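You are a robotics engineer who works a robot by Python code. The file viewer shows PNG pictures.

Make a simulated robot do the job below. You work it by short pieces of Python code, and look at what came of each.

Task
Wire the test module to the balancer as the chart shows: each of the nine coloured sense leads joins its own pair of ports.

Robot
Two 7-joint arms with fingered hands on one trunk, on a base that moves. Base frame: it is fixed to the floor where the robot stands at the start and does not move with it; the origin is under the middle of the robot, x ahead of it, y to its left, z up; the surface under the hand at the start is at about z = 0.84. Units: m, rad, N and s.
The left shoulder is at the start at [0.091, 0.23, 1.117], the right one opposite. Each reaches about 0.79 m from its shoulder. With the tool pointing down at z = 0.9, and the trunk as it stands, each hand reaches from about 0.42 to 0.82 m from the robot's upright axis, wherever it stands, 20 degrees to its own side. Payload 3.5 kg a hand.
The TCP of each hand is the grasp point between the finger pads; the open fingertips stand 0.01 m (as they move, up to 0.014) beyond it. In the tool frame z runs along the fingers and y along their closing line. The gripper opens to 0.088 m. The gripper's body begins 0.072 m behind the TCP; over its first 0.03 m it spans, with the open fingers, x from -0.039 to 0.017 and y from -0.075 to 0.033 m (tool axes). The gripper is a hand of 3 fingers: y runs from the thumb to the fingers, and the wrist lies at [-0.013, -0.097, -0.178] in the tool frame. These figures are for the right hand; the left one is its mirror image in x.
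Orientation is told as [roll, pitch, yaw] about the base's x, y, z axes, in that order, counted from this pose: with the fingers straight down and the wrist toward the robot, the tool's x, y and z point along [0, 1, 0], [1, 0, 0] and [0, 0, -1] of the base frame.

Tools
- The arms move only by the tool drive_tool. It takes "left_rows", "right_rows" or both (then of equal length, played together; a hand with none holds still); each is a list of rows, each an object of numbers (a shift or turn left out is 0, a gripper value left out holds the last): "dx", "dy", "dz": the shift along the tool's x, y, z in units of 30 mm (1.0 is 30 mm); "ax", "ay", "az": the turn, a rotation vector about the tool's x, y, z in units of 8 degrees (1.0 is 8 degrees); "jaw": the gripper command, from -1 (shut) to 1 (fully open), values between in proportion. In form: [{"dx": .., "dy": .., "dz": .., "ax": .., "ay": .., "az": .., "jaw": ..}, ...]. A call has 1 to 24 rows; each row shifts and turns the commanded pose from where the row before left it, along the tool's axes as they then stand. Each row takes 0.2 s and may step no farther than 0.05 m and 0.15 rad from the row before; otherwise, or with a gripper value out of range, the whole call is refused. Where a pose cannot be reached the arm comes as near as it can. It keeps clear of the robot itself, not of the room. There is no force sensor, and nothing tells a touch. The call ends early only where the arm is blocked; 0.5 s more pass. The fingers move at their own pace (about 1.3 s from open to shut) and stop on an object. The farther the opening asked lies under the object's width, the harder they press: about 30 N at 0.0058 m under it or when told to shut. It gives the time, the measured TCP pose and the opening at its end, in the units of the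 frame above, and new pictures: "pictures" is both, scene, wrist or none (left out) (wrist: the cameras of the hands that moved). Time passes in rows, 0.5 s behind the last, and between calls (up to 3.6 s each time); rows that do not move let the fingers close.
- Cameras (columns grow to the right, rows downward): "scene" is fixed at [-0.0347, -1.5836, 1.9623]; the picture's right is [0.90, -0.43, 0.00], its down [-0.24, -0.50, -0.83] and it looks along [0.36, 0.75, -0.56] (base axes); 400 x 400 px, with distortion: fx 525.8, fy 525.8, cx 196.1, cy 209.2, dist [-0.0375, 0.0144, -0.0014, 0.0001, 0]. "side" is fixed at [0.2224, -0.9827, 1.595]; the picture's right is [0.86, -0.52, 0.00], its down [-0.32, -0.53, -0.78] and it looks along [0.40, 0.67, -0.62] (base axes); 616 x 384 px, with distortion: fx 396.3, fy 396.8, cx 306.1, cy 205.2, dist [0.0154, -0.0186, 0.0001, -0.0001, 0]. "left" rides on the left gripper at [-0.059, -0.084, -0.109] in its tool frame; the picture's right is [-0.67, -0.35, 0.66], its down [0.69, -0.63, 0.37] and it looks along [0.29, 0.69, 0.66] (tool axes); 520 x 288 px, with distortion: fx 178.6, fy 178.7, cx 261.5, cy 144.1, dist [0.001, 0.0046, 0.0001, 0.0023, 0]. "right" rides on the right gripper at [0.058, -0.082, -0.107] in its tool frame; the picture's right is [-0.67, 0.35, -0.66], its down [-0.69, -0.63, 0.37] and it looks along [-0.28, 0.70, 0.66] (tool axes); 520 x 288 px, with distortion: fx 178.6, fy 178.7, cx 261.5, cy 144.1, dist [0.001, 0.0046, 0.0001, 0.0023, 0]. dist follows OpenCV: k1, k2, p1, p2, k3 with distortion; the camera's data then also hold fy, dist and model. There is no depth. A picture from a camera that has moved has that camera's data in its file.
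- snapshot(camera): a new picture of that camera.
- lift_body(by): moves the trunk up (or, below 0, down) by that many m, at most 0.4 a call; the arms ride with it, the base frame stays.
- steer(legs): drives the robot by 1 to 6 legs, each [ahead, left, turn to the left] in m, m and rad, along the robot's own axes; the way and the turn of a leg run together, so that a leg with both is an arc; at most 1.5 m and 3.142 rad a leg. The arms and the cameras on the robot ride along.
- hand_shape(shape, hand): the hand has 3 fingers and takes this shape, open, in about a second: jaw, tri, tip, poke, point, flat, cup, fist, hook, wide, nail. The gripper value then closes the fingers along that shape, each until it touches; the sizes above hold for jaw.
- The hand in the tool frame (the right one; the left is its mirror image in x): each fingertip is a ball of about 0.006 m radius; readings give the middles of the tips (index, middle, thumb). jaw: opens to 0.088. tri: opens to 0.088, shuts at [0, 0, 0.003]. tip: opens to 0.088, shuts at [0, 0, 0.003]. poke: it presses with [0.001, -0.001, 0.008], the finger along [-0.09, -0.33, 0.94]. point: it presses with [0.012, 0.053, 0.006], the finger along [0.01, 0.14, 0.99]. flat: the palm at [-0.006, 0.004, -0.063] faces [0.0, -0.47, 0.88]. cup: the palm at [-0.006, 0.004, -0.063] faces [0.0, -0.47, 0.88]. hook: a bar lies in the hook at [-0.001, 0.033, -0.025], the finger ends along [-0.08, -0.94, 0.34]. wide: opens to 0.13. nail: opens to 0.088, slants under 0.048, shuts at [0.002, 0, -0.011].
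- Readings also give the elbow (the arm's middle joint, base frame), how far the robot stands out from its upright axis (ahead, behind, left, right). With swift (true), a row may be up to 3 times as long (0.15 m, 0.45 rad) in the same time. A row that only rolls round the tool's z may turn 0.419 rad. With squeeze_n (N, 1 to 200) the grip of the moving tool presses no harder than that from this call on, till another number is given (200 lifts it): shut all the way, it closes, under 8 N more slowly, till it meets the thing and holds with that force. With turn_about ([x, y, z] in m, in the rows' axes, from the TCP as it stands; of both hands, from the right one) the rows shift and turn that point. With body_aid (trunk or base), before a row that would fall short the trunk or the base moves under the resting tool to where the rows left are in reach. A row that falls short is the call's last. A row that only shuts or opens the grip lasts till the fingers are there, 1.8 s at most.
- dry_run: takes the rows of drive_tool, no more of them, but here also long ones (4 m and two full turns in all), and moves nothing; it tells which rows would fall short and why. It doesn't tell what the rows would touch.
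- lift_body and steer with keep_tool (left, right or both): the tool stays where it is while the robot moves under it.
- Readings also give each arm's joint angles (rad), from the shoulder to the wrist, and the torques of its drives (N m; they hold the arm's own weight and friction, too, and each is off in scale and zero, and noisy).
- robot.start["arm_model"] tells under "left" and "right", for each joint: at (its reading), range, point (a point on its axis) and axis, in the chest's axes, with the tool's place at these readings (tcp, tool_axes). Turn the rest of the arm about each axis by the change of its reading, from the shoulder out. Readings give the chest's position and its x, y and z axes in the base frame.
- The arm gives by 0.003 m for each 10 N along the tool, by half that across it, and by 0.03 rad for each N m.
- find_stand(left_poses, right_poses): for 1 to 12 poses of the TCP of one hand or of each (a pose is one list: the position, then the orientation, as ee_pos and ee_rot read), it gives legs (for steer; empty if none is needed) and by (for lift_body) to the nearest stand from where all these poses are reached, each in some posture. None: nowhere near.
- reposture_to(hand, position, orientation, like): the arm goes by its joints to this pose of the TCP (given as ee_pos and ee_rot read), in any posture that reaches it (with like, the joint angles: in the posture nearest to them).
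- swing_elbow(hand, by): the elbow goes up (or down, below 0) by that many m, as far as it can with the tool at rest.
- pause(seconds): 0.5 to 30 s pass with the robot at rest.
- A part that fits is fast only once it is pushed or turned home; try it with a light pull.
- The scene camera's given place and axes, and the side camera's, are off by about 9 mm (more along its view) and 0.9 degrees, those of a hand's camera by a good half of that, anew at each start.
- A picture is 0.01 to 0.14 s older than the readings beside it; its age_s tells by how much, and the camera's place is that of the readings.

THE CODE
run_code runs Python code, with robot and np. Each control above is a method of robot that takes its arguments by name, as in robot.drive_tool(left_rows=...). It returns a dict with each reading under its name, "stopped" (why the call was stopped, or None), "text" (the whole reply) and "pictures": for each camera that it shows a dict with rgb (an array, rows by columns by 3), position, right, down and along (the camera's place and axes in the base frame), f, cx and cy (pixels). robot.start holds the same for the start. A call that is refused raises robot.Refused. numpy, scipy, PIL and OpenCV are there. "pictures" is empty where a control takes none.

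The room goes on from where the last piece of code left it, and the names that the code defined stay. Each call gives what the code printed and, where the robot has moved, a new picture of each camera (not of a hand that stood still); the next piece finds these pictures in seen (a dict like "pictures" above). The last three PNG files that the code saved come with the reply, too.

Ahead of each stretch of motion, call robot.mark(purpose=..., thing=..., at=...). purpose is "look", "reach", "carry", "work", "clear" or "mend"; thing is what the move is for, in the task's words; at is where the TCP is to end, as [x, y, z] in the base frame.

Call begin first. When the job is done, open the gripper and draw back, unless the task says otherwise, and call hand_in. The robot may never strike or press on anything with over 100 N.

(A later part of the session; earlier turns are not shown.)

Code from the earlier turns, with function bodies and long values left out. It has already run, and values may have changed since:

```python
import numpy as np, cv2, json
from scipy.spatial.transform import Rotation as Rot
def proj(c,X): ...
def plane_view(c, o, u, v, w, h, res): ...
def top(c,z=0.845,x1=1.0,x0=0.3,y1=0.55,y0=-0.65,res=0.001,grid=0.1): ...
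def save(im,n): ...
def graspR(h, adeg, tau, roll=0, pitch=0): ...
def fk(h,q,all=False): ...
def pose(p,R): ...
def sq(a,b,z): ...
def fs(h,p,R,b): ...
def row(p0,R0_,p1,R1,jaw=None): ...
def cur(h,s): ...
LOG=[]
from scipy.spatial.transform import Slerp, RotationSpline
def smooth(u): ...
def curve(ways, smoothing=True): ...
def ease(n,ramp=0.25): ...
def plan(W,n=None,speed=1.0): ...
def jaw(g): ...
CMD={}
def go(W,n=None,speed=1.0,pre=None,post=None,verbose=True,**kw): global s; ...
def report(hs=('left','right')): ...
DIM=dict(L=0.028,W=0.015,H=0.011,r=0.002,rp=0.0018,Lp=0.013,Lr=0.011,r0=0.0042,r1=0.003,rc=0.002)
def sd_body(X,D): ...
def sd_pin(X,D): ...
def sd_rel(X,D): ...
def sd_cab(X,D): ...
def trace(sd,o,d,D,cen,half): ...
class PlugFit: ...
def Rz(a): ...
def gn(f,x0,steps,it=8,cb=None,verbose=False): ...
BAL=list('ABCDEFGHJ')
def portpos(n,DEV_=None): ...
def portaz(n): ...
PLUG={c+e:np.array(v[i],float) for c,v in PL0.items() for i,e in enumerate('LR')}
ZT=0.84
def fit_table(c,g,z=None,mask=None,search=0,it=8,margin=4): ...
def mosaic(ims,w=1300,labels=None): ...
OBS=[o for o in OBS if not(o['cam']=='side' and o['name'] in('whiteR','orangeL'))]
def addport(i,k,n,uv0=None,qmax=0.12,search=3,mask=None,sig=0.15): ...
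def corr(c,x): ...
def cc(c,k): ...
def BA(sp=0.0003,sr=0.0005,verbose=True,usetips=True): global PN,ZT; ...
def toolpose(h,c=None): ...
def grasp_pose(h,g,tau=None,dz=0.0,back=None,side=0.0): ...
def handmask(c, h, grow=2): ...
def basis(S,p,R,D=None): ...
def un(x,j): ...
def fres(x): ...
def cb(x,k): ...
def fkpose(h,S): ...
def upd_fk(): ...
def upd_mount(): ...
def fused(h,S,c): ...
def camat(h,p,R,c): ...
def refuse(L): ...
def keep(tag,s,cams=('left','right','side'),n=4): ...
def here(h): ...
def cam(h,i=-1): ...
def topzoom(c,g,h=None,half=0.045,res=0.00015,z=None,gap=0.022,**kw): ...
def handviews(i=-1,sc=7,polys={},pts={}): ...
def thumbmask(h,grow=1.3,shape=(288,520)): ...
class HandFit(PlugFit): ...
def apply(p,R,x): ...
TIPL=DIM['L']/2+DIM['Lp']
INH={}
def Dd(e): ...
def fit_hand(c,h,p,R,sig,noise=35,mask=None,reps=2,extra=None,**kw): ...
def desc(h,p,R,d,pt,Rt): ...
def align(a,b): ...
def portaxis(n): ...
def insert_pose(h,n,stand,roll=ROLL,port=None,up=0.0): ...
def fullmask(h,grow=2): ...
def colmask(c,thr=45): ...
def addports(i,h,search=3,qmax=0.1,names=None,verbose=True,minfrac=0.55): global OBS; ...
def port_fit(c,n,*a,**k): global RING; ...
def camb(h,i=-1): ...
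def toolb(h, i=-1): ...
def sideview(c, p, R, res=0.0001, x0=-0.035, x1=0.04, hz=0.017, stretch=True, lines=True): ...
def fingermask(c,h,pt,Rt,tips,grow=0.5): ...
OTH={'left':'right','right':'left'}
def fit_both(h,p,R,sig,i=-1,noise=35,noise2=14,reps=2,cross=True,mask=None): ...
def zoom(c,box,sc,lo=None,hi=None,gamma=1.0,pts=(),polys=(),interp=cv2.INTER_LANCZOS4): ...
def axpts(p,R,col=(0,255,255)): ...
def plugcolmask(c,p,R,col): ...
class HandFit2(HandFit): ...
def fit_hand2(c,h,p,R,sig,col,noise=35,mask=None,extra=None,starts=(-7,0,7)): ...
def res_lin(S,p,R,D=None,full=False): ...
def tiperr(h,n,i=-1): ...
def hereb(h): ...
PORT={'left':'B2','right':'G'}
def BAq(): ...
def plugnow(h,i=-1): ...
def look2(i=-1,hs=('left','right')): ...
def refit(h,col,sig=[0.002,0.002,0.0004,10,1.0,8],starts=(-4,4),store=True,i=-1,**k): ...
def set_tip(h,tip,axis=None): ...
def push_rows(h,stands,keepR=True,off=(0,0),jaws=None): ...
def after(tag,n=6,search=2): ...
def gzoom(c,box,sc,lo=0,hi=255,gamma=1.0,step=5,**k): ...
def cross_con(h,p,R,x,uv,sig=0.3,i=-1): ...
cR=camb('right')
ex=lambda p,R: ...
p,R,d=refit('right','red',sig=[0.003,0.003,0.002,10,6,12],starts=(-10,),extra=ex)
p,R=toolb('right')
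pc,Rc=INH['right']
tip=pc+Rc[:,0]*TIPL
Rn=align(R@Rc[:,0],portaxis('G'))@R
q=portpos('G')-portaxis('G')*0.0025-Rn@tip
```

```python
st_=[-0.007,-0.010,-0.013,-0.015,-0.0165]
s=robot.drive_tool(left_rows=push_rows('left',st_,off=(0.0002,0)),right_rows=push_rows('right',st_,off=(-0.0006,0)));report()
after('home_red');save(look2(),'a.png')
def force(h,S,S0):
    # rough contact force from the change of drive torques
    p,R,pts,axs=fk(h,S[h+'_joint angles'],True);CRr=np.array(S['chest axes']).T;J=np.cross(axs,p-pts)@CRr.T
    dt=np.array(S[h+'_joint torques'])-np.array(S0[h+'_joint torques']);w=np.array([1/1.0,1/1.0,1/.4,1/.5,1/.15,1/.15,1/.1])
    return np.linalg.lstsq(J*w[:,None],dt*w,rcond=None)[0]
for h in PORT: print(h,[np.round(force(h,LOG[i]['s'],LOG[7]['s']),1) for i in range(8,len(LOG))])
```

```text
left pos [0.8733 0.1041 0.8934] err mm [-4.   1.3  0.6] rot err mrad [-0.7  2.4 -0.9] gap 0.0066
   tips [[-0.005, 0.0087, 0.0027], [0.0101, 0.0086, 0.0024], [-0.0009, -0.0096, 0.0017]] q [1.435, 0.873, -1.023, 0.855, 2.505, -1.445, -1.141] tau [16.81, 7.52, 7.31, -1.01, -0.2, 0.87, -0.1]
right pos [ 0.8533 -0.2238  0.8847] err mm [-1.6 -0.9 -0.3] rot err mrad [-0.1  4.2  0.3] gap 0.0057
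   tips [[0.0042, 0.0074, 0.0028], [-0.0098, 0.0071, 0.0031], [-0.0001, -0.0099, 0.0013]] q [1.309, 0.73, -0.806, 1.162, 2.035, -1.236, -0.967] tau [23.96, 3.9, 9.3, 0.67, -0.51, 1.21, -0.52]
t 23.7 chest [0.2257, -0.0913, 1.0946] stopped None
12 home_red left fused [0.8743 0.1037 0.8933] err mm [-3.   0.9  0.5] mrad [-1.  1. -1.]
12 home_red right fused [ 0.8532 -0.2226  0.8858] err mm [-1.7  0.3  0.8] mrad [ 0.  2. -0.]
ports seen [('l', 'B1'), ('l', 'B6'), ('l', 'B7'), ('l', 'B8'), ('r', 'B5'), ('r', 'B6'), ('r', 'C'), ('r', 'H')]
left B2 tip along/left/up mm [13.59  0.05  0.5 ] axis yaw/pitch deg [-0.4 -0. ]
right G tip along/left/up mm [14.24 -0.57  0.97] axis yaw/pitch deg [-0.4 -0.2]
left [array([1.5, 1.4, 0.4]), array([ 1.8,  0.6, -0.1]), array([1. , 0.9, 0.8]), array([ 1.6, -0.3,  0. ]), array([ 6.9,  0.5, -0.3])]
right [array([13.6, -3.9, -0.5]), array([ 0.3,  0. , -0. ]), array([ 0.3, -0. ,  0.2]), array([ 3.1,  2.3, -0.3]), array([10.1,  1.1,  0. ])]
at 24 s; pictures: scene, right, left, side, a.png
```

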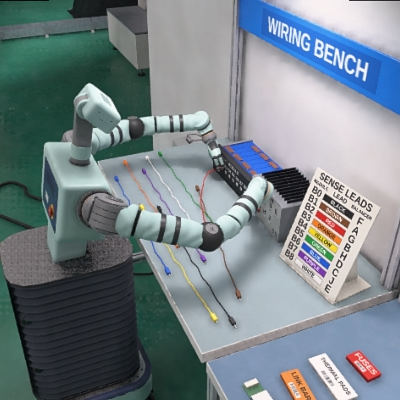

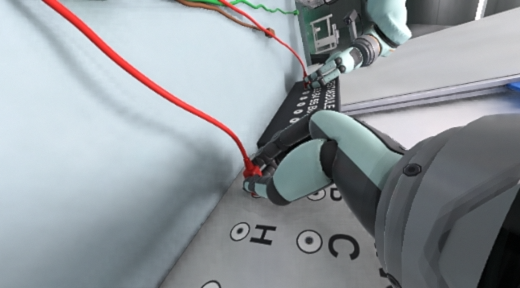

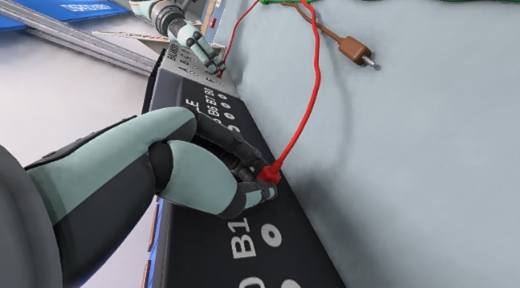

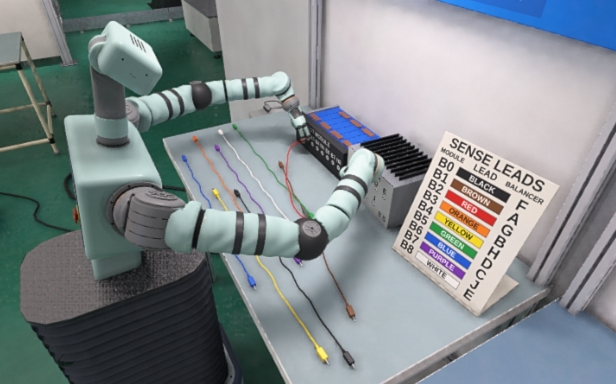

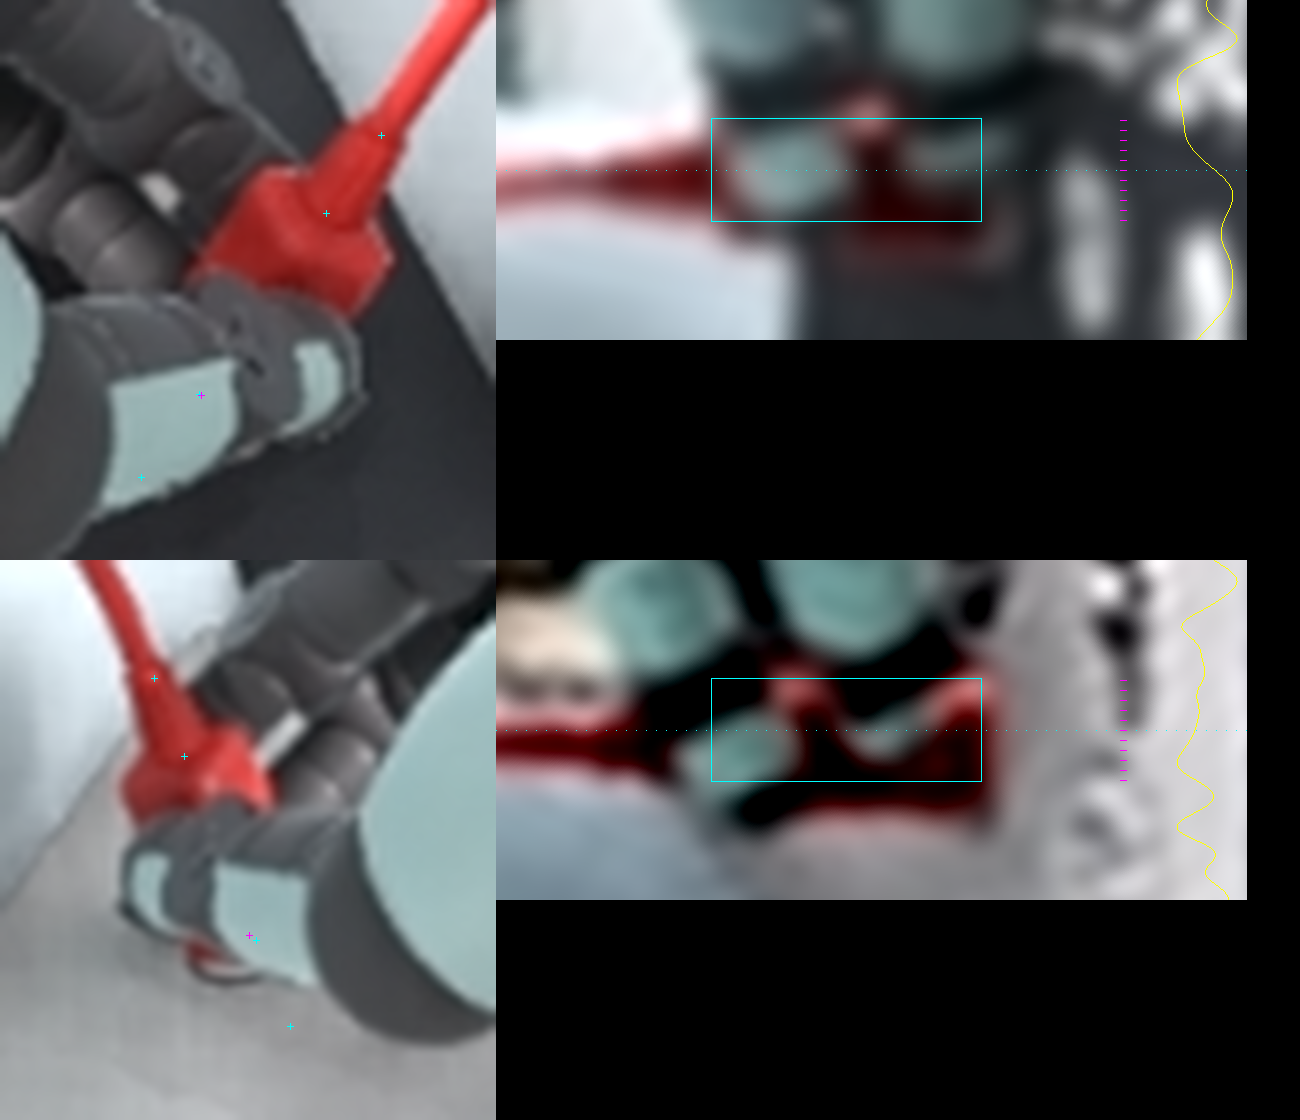

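```python
def seated(h,col,n=None,i=-1,cam_=None,mask=None,show=False):
    # fit of a plug that stands in its port: the gap between its body and the panel
    n=n or PORT[h];c=camb(cam_ or h,i);R=Rz(portaz(n))@Rot.from_euler('x',ROLLS.get(n,0),degrees=True).as_matrix();p=portpos(n)-R[:,0]*DIM['L']/2
    p,R,d=fit_hand2(c,h,p,R,[0.003,0.0003,0.0003,20,1.5,1.5],col,starts=(0,),mask=mask)
    ROLLS[n]=ROLLS.get(n,0)+d['x'][3];print(n,'gap mm %.2f'%(-d['x'][0]*1000),np.r_[d['x'][1:3]*1000,d['x'][3:6]].round(1),'roll %.0f rms %.1f'%(ROLLS[n],d['rms']))
    return d['F'].show(p,R,sc=8,pad=14) if show else -d['x'][0]
ROLLS={'B2':-12,'G':12}
for h in PORT: seated(h,'red')
def nudge(ds,hs=('left','right'),jaws=None,**kw):
    global s
    rows={}
    for h in hs:
        p,R,j=CMD[h];rows[h+'_rows']=[]
        for k,d in enumerate(ds[h] if isinstance(ds,dict) else ds):
            q=p+portaxis(PORT[h])*d;j=j if jaws is None else jaws[k];rows[h+'_rows'].append(row(p,R,q,R,j));p=q
        CMD[h]=(p,R,j)
    s=robot.drive_tool(**rows,**kw)
nudge([0.0013,0.0012]);report();after('home2_red')
for h in PORT: print(h,np.round(force(h,s,LOG[7]['s']),1));seated(h,'red')
```

```text
B2 gap mm -0.35 [ 0.   0.  -0.2  0.3  0.1] roll -12 rms 3.4
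G gap mm 0.33 [ 0.1  0.1 -2.5  0.4 -0.3] roll 10 rms 3.7
left pos [0.8746 0.1037 0.893 ] err mm [-5.2  1.   0.2] rot err mrad [-0.7  2.4 -0.9] gap 0.0067
   tips [[-0.005, 0.0087, 0.0027], [0.0101, 0.0086, 0.0024], [-0.0009, -0.0096, 0.0017]] q [1.44, 0.859, -1.021, 0.827, 2.51, -1.459, -1.148] tau [18.91, 9.1, 8.43, -2.18, -0.57, 1.67, -0.33]
right pos [ 0.854  -0.2236  0.8864] err mm [-3.4 -0.4  1.4] rot err mrad [ 1.2 -0.8  3. ] gap 0.0057
   tips [[0.0047, 0.0082, 0.0031], [-0.0098, 0.0071, 0.0031], [-0.0001, -0.0099, 0.0013]] q [1.312, 0.721, -0.805, 1.143, 2.039, -1.241, -0.977] tau [26.19, 5.15, 10.81, -0.1, -0.9, 1.42, -0.78]
t 24.4 chest [0.2248, -0.0915, 1.0947] stopped None
13 home2_red left fused [0.8752 0.1028 0.8932] err mm [-4.5  0.1  0.4] mrad [-1.  2. -1.]
13 home2_red right fused [ 0.8538 -0.2231  0.8869] err mm [-3.6  0.1  1.8] mrad [1. 0. 2.]
ports seen [('l', 'B1'), ('l', 'B6'), ('l', 'B7'), ('l', 'B8'), ('r', 'B5'), ('r', 'B6'), ('r', 'C'), ('r', 'H')]
left B2 tip along/left/up mm [14.36  0.04  0.52] axis yaw/pitch deg [-0.4 -0.1]
right G tip along/left/up mm [15.02 -0.66  1.51] axis yaw/pitch deg [-0.3 -0.2]
left [13.4  2.   1.5]
B2 gap mm -0.61 [ 0.1  0.  -0.5  0.4  0.1] roll -13 rms 3.5
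right [12.7 -1.4  3. ]
G gap mm 0.17 [ 0.1  0.1 -0.9  0.7 -0.4] roll 9 rms 4.0
at 24 s; pictures: scene, side
```

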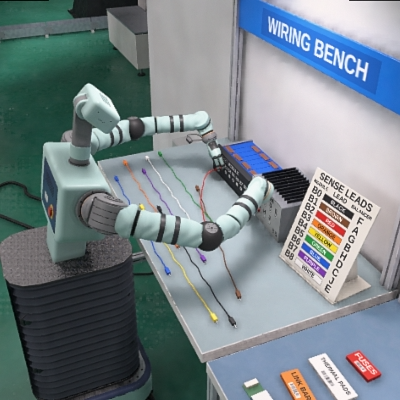

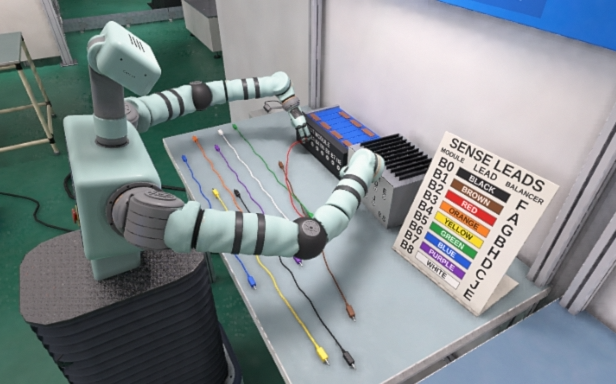

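```python
nudge([-0.003,-0.003,-0.0015]);report();after('pull_red')
for h in PORT: print(h,np.round(force(h,s,LOG[7]['s']),1));seated(h,'red')
```

```text
left pos [0.8715 0.1044 0.8932] err mm [-0.8  1.3  0.4] rot err mrad [0.2 0.4 2.2] gap 0.0066
   tips [[-0.005, 0.0087, 0.0027], [0.0101, 0.0086, 0.0024], [0.0012, -0.0103, 0.0013]] q [1.422, 0.899, -1.018, 0.909, 2.492, -1.424, -1.124] tau [14.65, 7.24, 6.62, 0.67, 0.52, 0.07, 0.3]
right pos [ 0.8515 -0.2221  0.8854] err mm [1.6 0.3 0.4] rot err mrad [ 2.2 -0.7 -1. ] gap 0.006
   tips [[0.0054, 0.0072, 0.0032], [-0.0098, 0.0071, 0.0031], [-0.0024, -0.0103, 0.0017]] q [1.3, 0.744, -0.806, 1.199, 2.021, -1.223, -0.946] tau [20.13, 2.8, 7.13, 2.73, 0.34, 0.47, -0.13]
t 25.5 chest [0.2292, -0.0931, 1.095] stopped None
14 pull_red left fused [0.8729 0.1032 0.893 ] err mm [0.6 0.1 0.2] mrad [-1.  1.  3.]
14 pull_red right fused [ 0.8516 -0.2226  0.8859] err mm [ 1.7 -0.2  0.9] mrad [ 1. -1. -3.]
ports seen [('l', 'B1'), ('l', 'B6'), ('l', 'B7'), ('l', 'B8'), ('r', 'B5'), ('r', 'B6'), ('r', 'C'), ('r', 'H')]
left B2 tip along/left/up mm [12.38  0.24  0.49] axis yaw/pitch deg [-0.2 -0. ]
right G tip along/left/up mm [13.21 -1.03  0.69] axis yaw/pitch deg [-0.6 -0.1]
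left [-1.7 -0.6  0.3]
B2 gap mm -0.09 [ 0.   0.  -3.3  0.1 -0. ] roll -16 rms 3.2
right [ 1.7  2.8 -2.6]
G gap mm 0.32 [-0.  -0.   3.4 -0.2  0.5] roll 12 rms 3.5
at 25 s; pictures: scene, side
```

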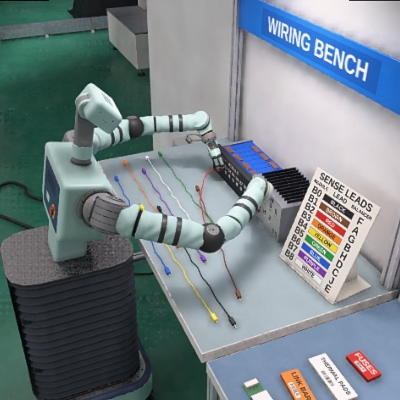

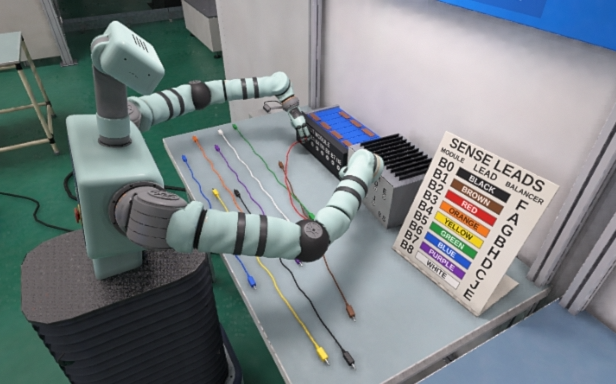

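```python
nudge([-0.0015]);report();after('pull2_red')
for h in PORT: print(h,np.round(force(h,s,LOG[7]['s']),1));seated(h,'red')
save(look2(),'a.png')
```

```text
left pos [0.8711 0.1046 0.893 ] err mm [0.3 1.5 0.2] rot err mrad [0.2 0.4 4.2] gap 0.0062
   tips [[-0.005, 0.0087, 0.0027], [0.0101, 0.0086, 0.0024], [0.0012, -0.0103, 0.0013]] q [1.421, 0.904, -1.018, 0.92, 2.491, -1.421, -1.121] tau [13.93, 7.06, 6.28, 0.8, 0.49, -0.19, 0.39]
right pos [ 0.8511 -0.2221  0.885 ] err mm [ 2.7  0.1 -0. ] rot err mrad [1.1 1.2 1.1] gap 0.006
   tips [[0.0054, 0.0072, 0.0032], [-0.0098, 0.0071, 0.0031], [-0.0024, -0.0103, 0.0017]] q [1.3, 0.745, -0.806, 1.203, 2.023, -1.227, -0.946] tau [19.41, 2.18, 6.31, 3.22, 0.62, 0.36, -0.02]
t 25.9 chest [0.2294, -0.093, 1.094] stopped None
15 pull2_red left fused [0.8723 0.1033 0.8928] err mm [ 1.6  0.1 -0. ] mrad [-0.  1.  3.]
15 pull2_red right fused [ 0.8509 -0.2227  0.8853] err mm [ 2.5 -0.4  0.2] mrad [1. 1. 0.]
ports seen [('l', 'B1'), ('l', 'B6'), ('l', 'B7'), ('l', 'B8'), ('r', 'B5'), ('r', 'B6'), ('r', 'C'), ('r', 'H')]
left B2 tip along/left/up mm [11.98  0.44  0.37] axis yaw/pitch deg [-0.2  0. ]
right G tip along/left/up mm [12.88 -0.94  0.29] axis yaw/pitch deg [-0.4 -0.2]
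left [-3.4 -0.3 -0.2]
B2 gap mm 0.00 [ 0.1 -0.   2.9 -0.1 -0.2] roll -13 rms 2.9
right [-0.   4.  -3.8]
G gap mm 0.44 [-0.1 -0.1  1.1 -0.6  1. ] roll 13 rms 3.6
at 26 s; pictures: scene, side, a.png
```

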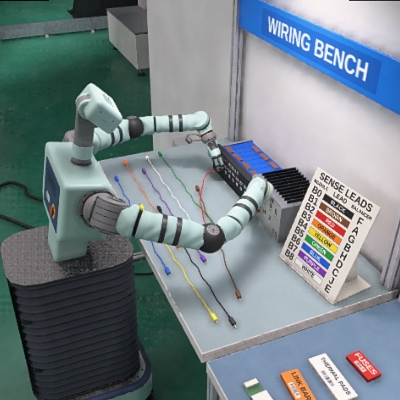

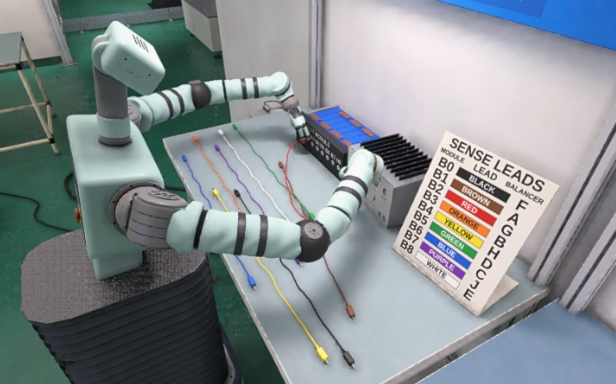

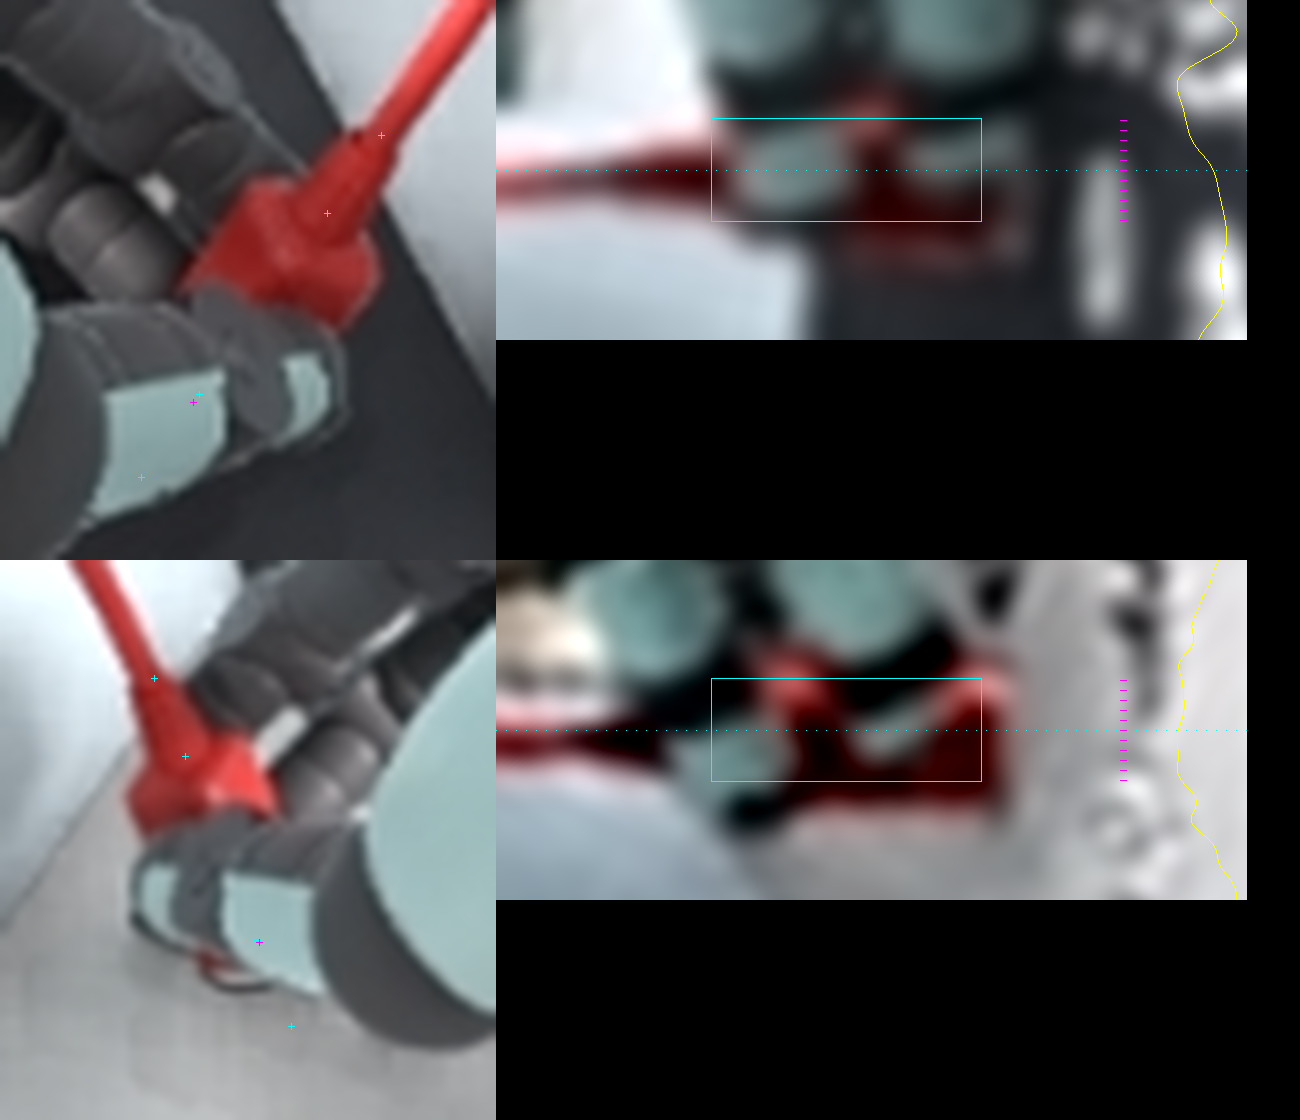

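```python
def toolside(i,h,y=0.02,res=0.0003):
    pt,Rt=toolb(h,i);c=camb(OTH[h],i);sx=1 if h=='left' else -1
    im=plane_view(c,pt+Rt@np.array([-0.06*sx,y,-0.15]),Rt[:,0]*sx,Rt[:,2],0.13,0.18,res).copy()
    for x in np.arange(-0.05,0.061,0.01):
        for z in np.arange(-0.14,0.021,0.01): cv2.circle(im,(int((x+0.06)/res),int((z+0.15)/res)),2 if abs(x)<1e-6 or abs(z)<1e-6 else 1,(255,0,255),-1)
    return im
save(mosaic([toolside(13,'right'),toolside(6,'right'),toolside(13,'left')]),'a.png')
save(mosaic([top(camb('left',6),x1=0.92,x0=0.55,y1=0.3,y0=-0.5,res=0.0008,grid=0.05),top(cc(LOG[-1]['pics']['side'],'side'),x1=0.92,x0=0.4,y1=0.45,y0=-0.7,res=0.0009)]),'b.png')
```

```text
at 26 s; pictures: a.png, b.png
```

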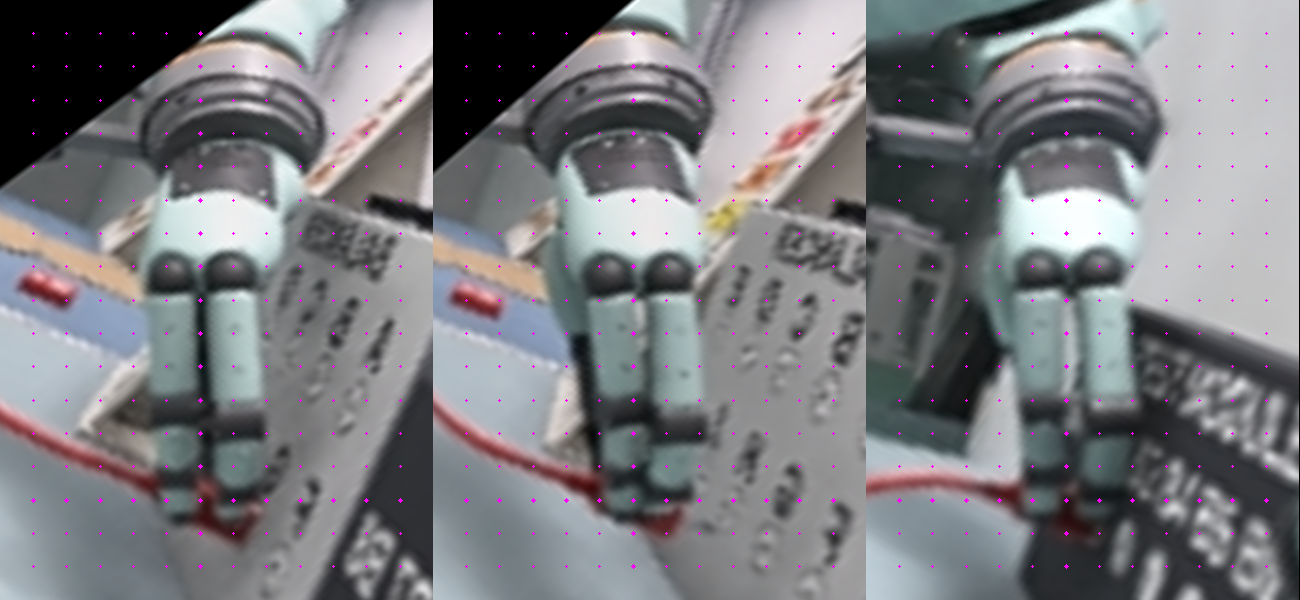

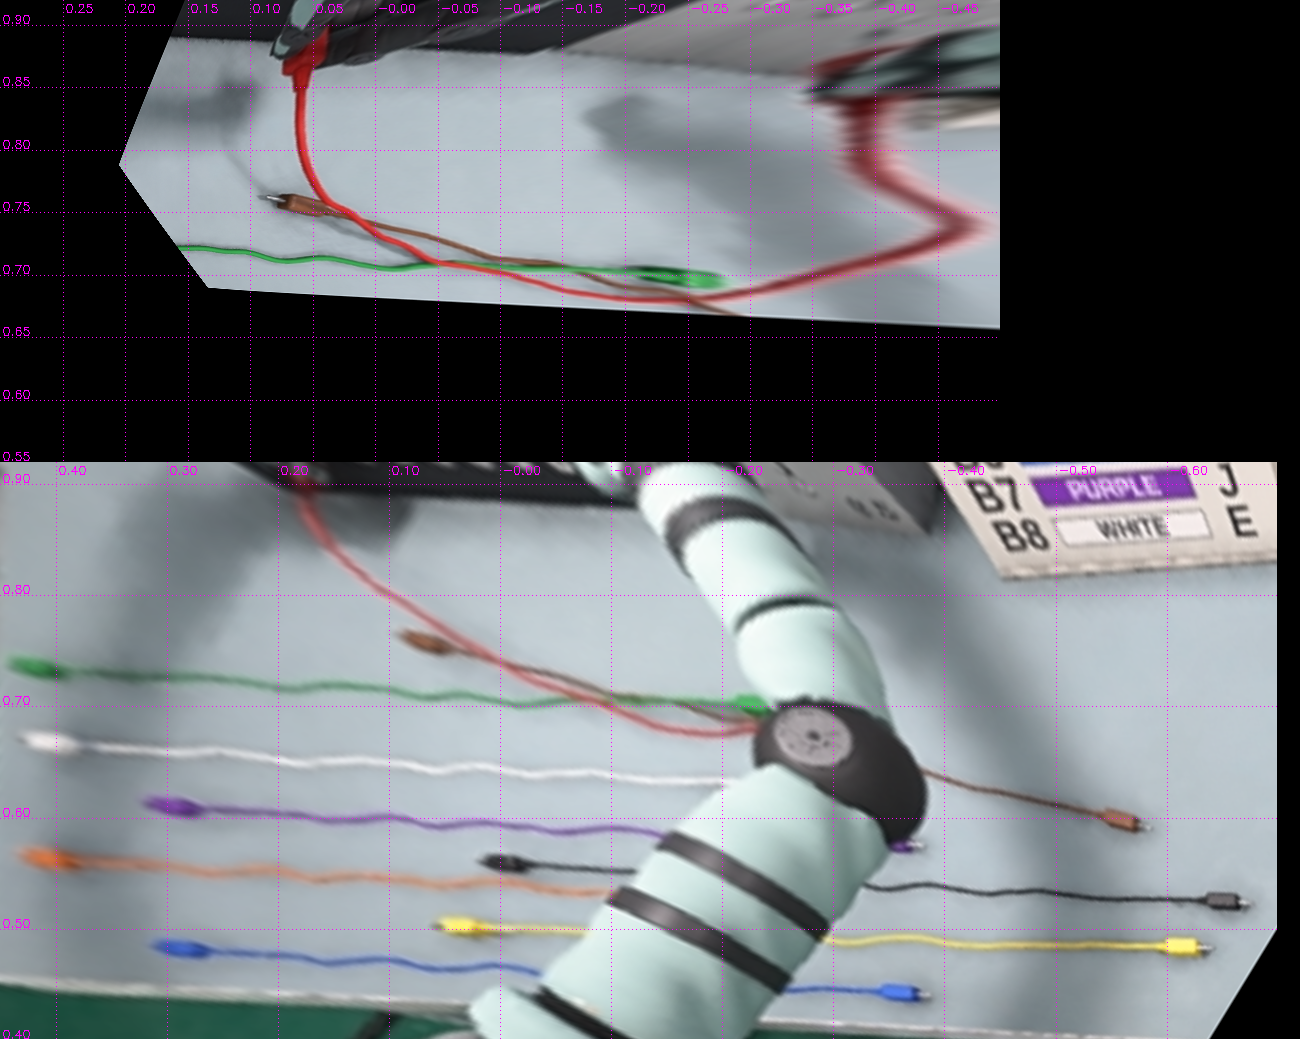

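```python
TAU={'left':15,'right':15};BACK=0.004
for n in PLUG:
    az=[o['az'] for o in OBS if o['name']==n and 'az' in o and o['cam']!='side']
    if az and not n.startswith('red'): PLUG[n][2]=np.mean(az)
print({k:v.round(4).tolist() for k,v in PLUG.items()})
def reach_plan(col,hover=0.025,gap=0.019,sides={},hs=('left','right'),opengap=0.024,mid={}):
    W={}
    for h in hs:
        p,R=toolb(h);g=PLUG[col+('L' if h=='left' else 'R')];pg,Rg,_=grasp_pose(h,g,side=sides.get(h,0));ax=portaxis(PORT[h])
        p1=p-ax*0.012+[0,0,0.028];p3=pg+[0,0,hover];p2=(p1+p3)/2;p2[2]=max(p1[2],p3[2])+0.035
        Rm=Slerp([0,1],Rot.from_matrix(np.array([R,Rg])))([0.5,0.97]).as_matrix()
        W[h]=[(p,R,jaw(opengap)),(p1,R,jaw(opengap)),(mid.get(h,p2),Rm[0],jaw(opengap)),(p3+[0,0,0.025]+(p2-p3)*[0.04,0.04,0],Rm[1],jaw(gap)),(p3,Rg,jaw(gap))]
    return W
W=reach_plan('black',sides={'left':0.001})
rows,ps=plan(W);print(len(rows['left_rows']));print(robot.dry_run(**rows)['text'])
save(mosaic([topzoom(cam('right',0),PLUG['blackL'],'left',gap=0.019,side=0.001),topzoom(cam('left',0),PLUG['blackL'],'left',gap=0.019,side=0.001)]),'a.png')
```

```text
{'brownL': [0.7554, 0.0618, 75.1376], 'brownR': [0.5961, -0.5612, -103.6489], 'greenL': [0.735, 0.39, 87.0], 'greenR': [0.698, -0.2343, -90.762], 'redL': [0.6776, -0.0254, 81.473], 'redR': [0.6495, -0.6458, -84.7823], 'whiteL': [0.6659, 0.3937, 87.0], 'whiteR': [0.6305, -0.2477, -92.016], 'purpleL': [0.6084, 0.286, 87.0], 'purpleR': [0.576, -0.3561, -91.7365], 'blackL': [0.5574, -0.0098, 87.2436], 'blackR': [0.5236, -0.652, -91.3299], 'orangeL': [0.56, 0.4, 87.0], 'orangeR': [0.5268, -0.2468, -93.2123], 'yellowL': [0.5011, 0.0277, 88.0925], 'yellowR': [0.4828, -0.6157, -90.9426], 'blueL': [0.4806, 0.2787, 86.2514], 'blueR': [0.4413, -0.3629,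 -93.0606]}
19
left hand would fall short: row 15, 16, 17 (row 15: joint 4, 6 at its end (1 is at the shoulder); short by 0.017 m and 0.07 rad; another posture of the arm reaches the last pose; with body_aid the robot looks for a place from which the rows are in reach)
left fingertips at the last pose, as now bent (base frame): [[0.565, -0.017, 0.874], [0.566, -0.002, 0.878], [0.546, -0.01, 0.875]]
right fingertips at the last pose, as now bent (base frame): [[0.532, -0.645, 0.873], [0.531, -0.66, 0.877], [0.513, -0.651, 0.875]]
at 26 s; pictures: scene, side, a.png
```

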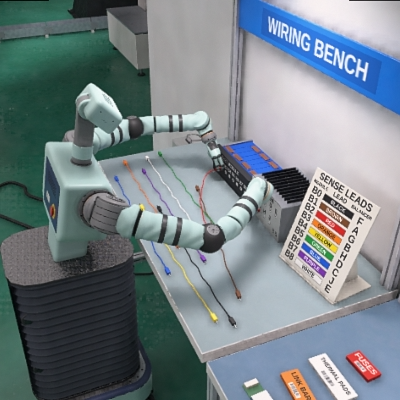

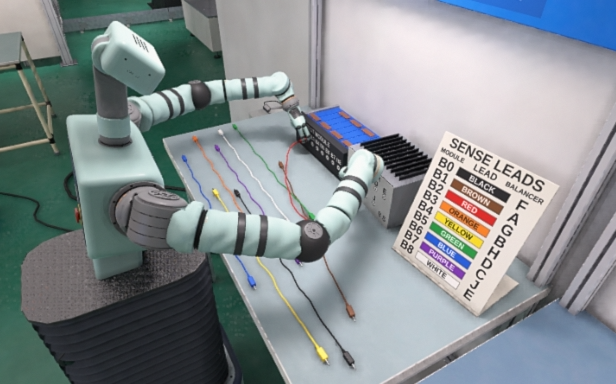

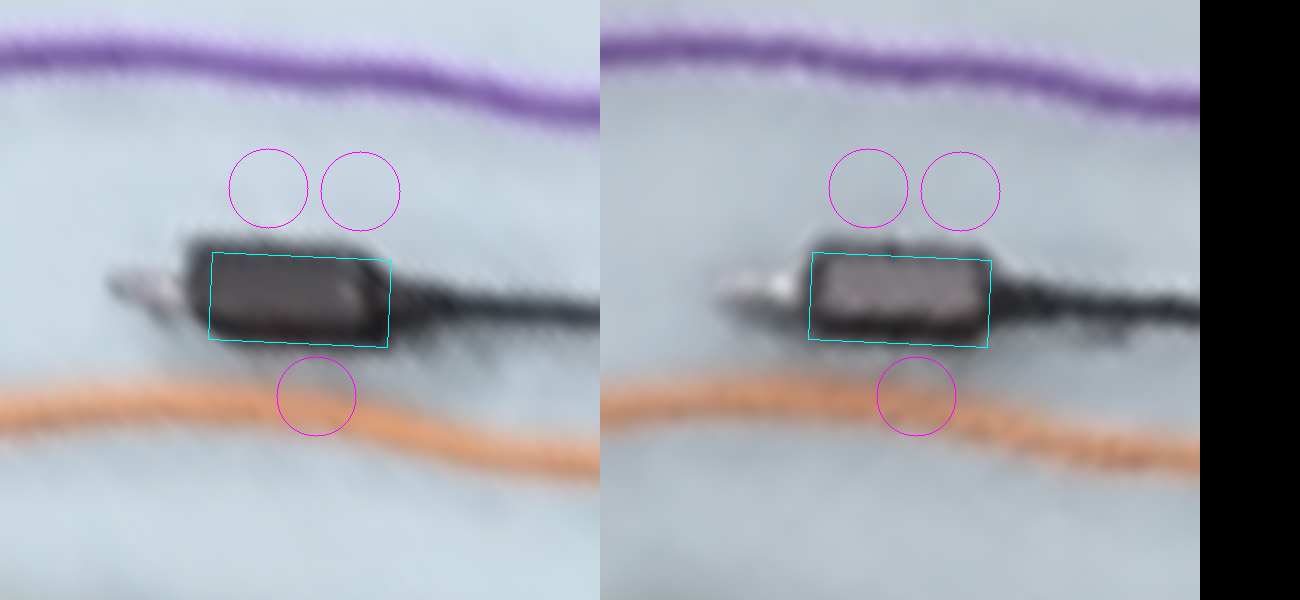

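```python
def dry(W,n=None,**k):
    rows,ps=plan(W,n=n or 24);t=robot.dry_run(**rows)['text'];print('\n'.join(l for l in t.split('\n') if 'fingertips' not in l));return ps
def gp(col,h,**k): return grasp_pose(h,PLUG[col+('L' if h=='left' else 'R')],**k)[:2]
pg,Rg=gp('black','left');p,R=toolb('left');j=jaw(0.02)
appr=[(p,R,j),(p+[-0.012,0,0.028],R,j),(np.array([0.74,0.07,0.93]),graspR('left',40,15,4),j),(np.array([0.60,0.0,0.90]),graspR('left',80,15,4),j),(pg+[0,0,0.022],Rg,j)]
dry({'left':appr})
for pts in [[(0.60,0.05,0.95,70),(0.66,0.15,1.04,35),(0.76,0.175,1.0,5)],[(0.585,0.04,0.93,70),(0.63,0.15,1.04,35),(0.76,0.175,1.0,5)],[(0.60,0.05,0.93,60),(0.67,0.14,1.01,25),(0.76,0.175,0.98,5)]]:
    w=appr+[(pg,Rg,j),(pg+[0.003,0,0.02],Rg,j)]+[(np.array(v[:3]),graspR('left',v[3],15,4),j) for v in pts]+[(portpos('B0')-portaxis('B0')*0.014+[0,0,0.005],graspR('left',-3,15,4),j)]
    ps=dry({'left':w});print(ps['left'][0][[12,14,16,18,20]].round(2).tolist())
pg,Rg=gp('black','right');p,R=toolb('right')
w=[(p,R,j),(p+[-0.012,0,0.028],R,j),(np.array([0.68,-0.45,0.95]),graspR('right',-45,15,4),j),(pg+[0,0,0.025],Rg,j),(pg,Rg,j),(pg+[0,0,0.02],Rg,j)]+[(np.array(v[:3]),graspR('right',v[3],15,4),j) for v in [(0.55,-0.52,0.97,-70),(0.64,-0.27,1.04,-35),(0.75,-0.18,1.0,-10)]]+[(portpos('F')-portaxis('F')*0.014+[0,0,0.005],graspR('right',-6,15,4),j)]
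dry({'right':w});
```

```text
every row is in reach
left hand would fall short: row 13, 14, 15, 16, 17, 18, 19, 20, 21, 22, 23, 24 (row 13: joint 4 at its end (1 is at the shoulder); short by 0.06 m and 0.175 rad; another posture of the arm reaches the last pose; with body_aid the robot looks for a place from which the rows are in reach)
[[0.57, -0.01, 0.89], [0.61, 0.07, 0.97], [0.65, 0.14, 1.04], [0.71, 0.17, 1.03], [0.8, 0.17, 0.97]]
left hand would fall short: row 13, 14, 15, 16, 17, 18, 19, 20, 21, 22, 23, 24 (row 13: joint 4 at its end (1 is at the shoulder); short by 0.048 m and 0.192 rad; another posture of the arm reaches the last pose; with body_aid the robot looks for a place from which the rows are in reach)
[[0.57, -0.01, 0.89], [0.59, 0.07, 0.96], [0.62, 0.14, 1.04], [0.7, 0.17, 1.02], [0.8, 0.17, 0.97]]
left hand would fall short: row 13, 14, 15, 16, 17, 18, 19, 20, 21, 22 (row 13: joint 4 at its end (1 is at the shoulder); short by 0.037 m and 0.192 rad; another posture of the arm reaches the last pose; with body_aid the robot looks for a place from which the rows are in reach)
[[0.56, -0.01, 0.88], [0.59, 0.04, 0.92], [0.63, 0.1, 0.98], [0.69, 0.15, 1.01], [0.79, 0.17, 0.96]]
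every row is in reach
at 26 s; pictures: scene, side
```

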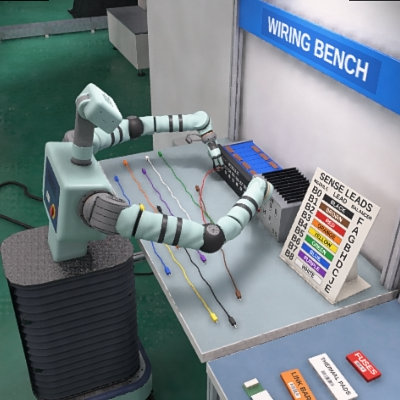

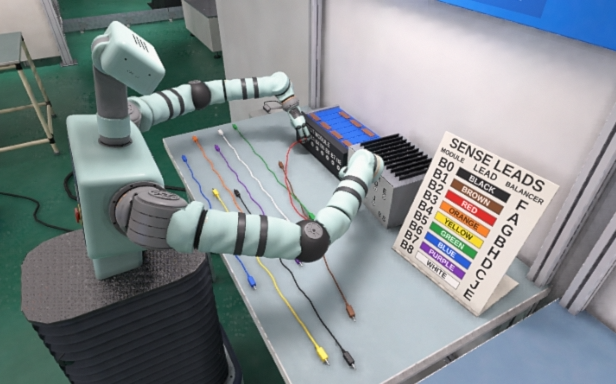

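```python
def via(h,pts): return [(np.array(v[:3]),graspR(h,v[3],15,4)) for v in pts]
pg,Rg=gp('black','left');p,R=toolb('left')
w=appr+[(pg,Rg,j),(pg+[0.003,0,0.015],Rg,j)]+[(*v,j) for v in via('left',[(0.61,0.04,0.90,65),(0.69,0.13,0.935,35),(0.78,0.172,0.925,5)])]+[(portpos('B0')-portaxis('B0')*0.014+[0,0,0.005],graspR('left',-3,15,4),j)]
dry({'left':w})
pg,Rg=gp('black','right');p,R=toolb('right')
w=[(p,R,j),(p+[-0.012,0,0.028],R,j),(np.array([0.68,-0.45,0.95]),graspR('right',-45,15,4),j),(pg+[0,0,0.025],Rg,j),(pg,Rg,j),(pg+[0,0,0.02],Rg,j)]+[(*v,j) for v in via('right',[(0.55,-0.52,0.92,-75),(0.64,-0.32,0.945,-45),(0.75,-0.19,0.93,-14)])]+[(portpos('F')-portaxis('F')*0.014+[0,0,0.005],graspR('right',-6,15,4),j)]
dry({'right':w});
```

```text
left hand would fall short: row 14, 15, 16, 17, 18, 19, 20 (row 14: joint 3, 4, 7 at its end (1 is at the shoulder); short by 0.032 m and 0.157 rad; another posture of the arm reaches the last pose; with body_aid the robot looks for a place from which the rows are in reach)
every row is in reach
at 26 s; pictures: scene, side
```

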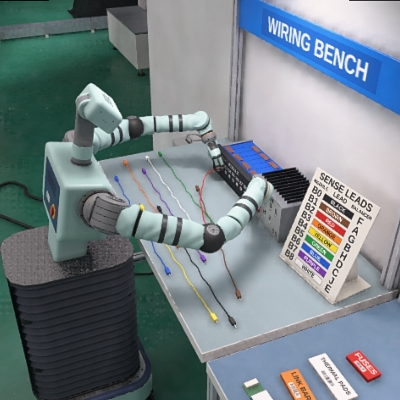

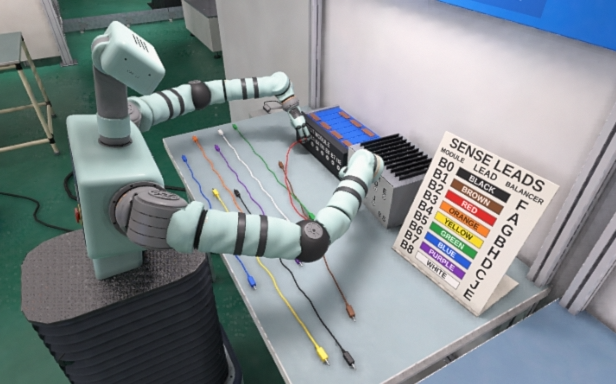

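```python
def fwd(): a=s['robot x, y, heading'][2];return np.array([np.cos(a),np.sin(a),0])
def shiftW(w,d): return [(p+d,R,j) for p,R,j in w]
for back in (0.08,0.10):
    d=fwd()*back;Wt={}
    for h,n,vias in [('left','B0',[(0.595,0.06,0.915,62)]),('right','F',[(0.58,-0.45,0.93,-62)])]:
        pg,Rg=gp('black',h);p,R=toolb(h);pf=portpos(n)-portaxis(n)*0.06+[0,0,0.075]
        Wt[h]=[(p,R,j),(p+[-0.012,0,0.028],R,j)]+shiftW([(pg+[0,0,0.05],Rg,j),(pg,Rg,j),(pg+[0,0,0.02],Rg,j)]+[(*v,j) for v in via(h,vias)],d)+[(pf,graspR(h,portaz(n)+(8 if h=='left' else -8),15,4),j),(pf+[0.045,0,-0.07],graspR(h,portaz(n),15,4),j)]
    dry(Wt)
```

```text
every row is in reach
every row is in reach
at 26 s; pictures: scene, side
```

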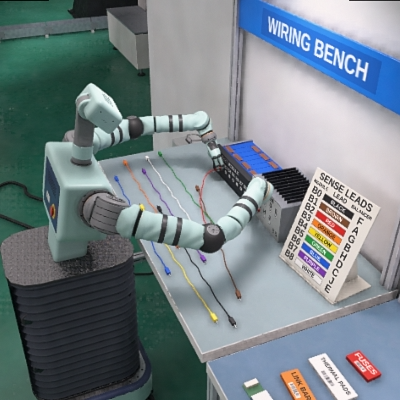

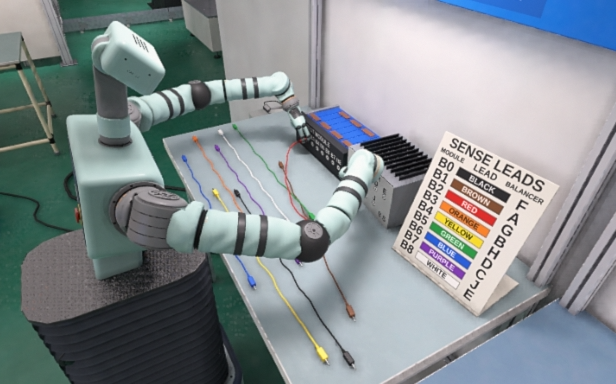

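```python
def fl3(v): return [round(float(x),4) for x in v]
def leave_plan(col,back=0.0,hover=0.04,gap=0.019,sides={},opengap=0.023,lift=0.03):
    W={};d=fwd()*back
    for h in('left','right'):
        p,R=toolb(h);pg,Rg=gp(col,h,side=sides.get(h,0));ax=portaxis(PORT[h])
        p1=p-ax*0.012+[0,0,lift];p3=pg+d+[0,0,hover];p2=(p1+p3)/2;p2[2]=max(p1[2],p3[2])+0.02
        Rm=Slerp([0,1],Rot.from_matrix(np.array([R,Rg])))([0.5]).as_matrix()
        W[h]=[(p,R,jaw(opengap)),(p1,R,jaw(opengap)),(p2,Rm[0],jaw(opengap)),(p3,Rg,jaw(gap))]
    return W
def steer(ahead,left=0.0,turn=0.0):
    global s
    b0=np.array(s['robot x, y, heading']);s=robot.steer(legs=[[float(ahead),float(left),float(turn)]]);b1=np.array(s['robot x, y, heading']);Rr=Rz(np.degrees(b1[2]-b0[2]))
    for h in CMD: CMD[h]=(np.r_[b1[:2],0]+Rr@(CMD[h][0]-np.r_[b0[:2],0]),Rr@CMD[h][1],CMD[h][2])
    print('base',b1,'stopped',s['stopped'])
HOME=np.array([0.195,-0.087,-0.041])
def steer_to(b):
    b0=np.array(s['robot x, y, heading']);d=Rz(np.degrees(b0[2])).T@np.r_[b[:2]-b0[:2],0];steer(d[0],d[1],b[2]-b0[2] if abs(b[2]-b0[2])>0.006 else 0)
def leave(col,back=0.0,done='',**k):
    W=leave_plan(col,back,**k);rows,_=plan(W);t=robot.dry_run(**rows)['text']
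    if 'every row is in reach' not in t: print(t);return None
    robot.mark(purpose='clear',thing=done+' sense lead',at=fl3(W['left'][1][0]))
    global s
    s=robot.drive_tool(left_rows=[dict(jaw=W['left'][0][2])],right_rows=[dict(jaw=W['right'][0][2])])
    robot.mark(purpose='reach',thing=col+' sense lead',at=fl3(gp(col,'left')[0]))
    go(W,verbose=False);print('stopped',s['stopped'])
    if back: steer(-back)
    return keep('hover_'+col,s)
SIDES={'left':0.001}
L=leave('black',0.09,'red',sides=SIDES)
def measure(col,hs=('left','right'),search=0.0,gap=0.019,show=True):
    ims=[]
    for h in hs:
        n=col+('L' if h=='left' else 'R');c=cam(h);g,F,e=fit_table(c,PLUG[n],mask=fullmask(h,3) if col=='black' else handmask(c,h),margin=5,search=search);print(n,g,'was',PLUG[n],'rms %.1f'%e);PLUG[n]=g
        ims+=[F.show(np.r_[g[:2],ZT+0.005],Rz(g[2]),sc=6,pad=10),topzoom(c,g,h,half=0.035,res=0.0002,gap=gap,side=SIDES.get(h,0))]
    if show: save(mosaic(ims,w=1400),'a.png')
measure('black')
```

```text
stopped None
base [ 0.101  -0.0911 -0.041 ] stopped None
16 hover_black left fused [ 0.5555 -0.0146  0.8916] err mm [ 1.3  7.  -0.6] mrad [-1.  0. -7.]
16 hover_black right fused [ 0.5219 -0.6489  0.892 ] err mm [ 2.1  6.8 -0.2] mrad [-2.  1.  1.]
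blackL [ 0.5581 -0.0103 86.2314] was [ 0.5574 -0.0098 87.2436] rms 4.1
blackR [  0.5236  -0.6516 -91.4023] was [  0.5236  -0.652  -91.3299] rms 3.4
at 34 s; pictures: scene, right, left, side, a.png
```

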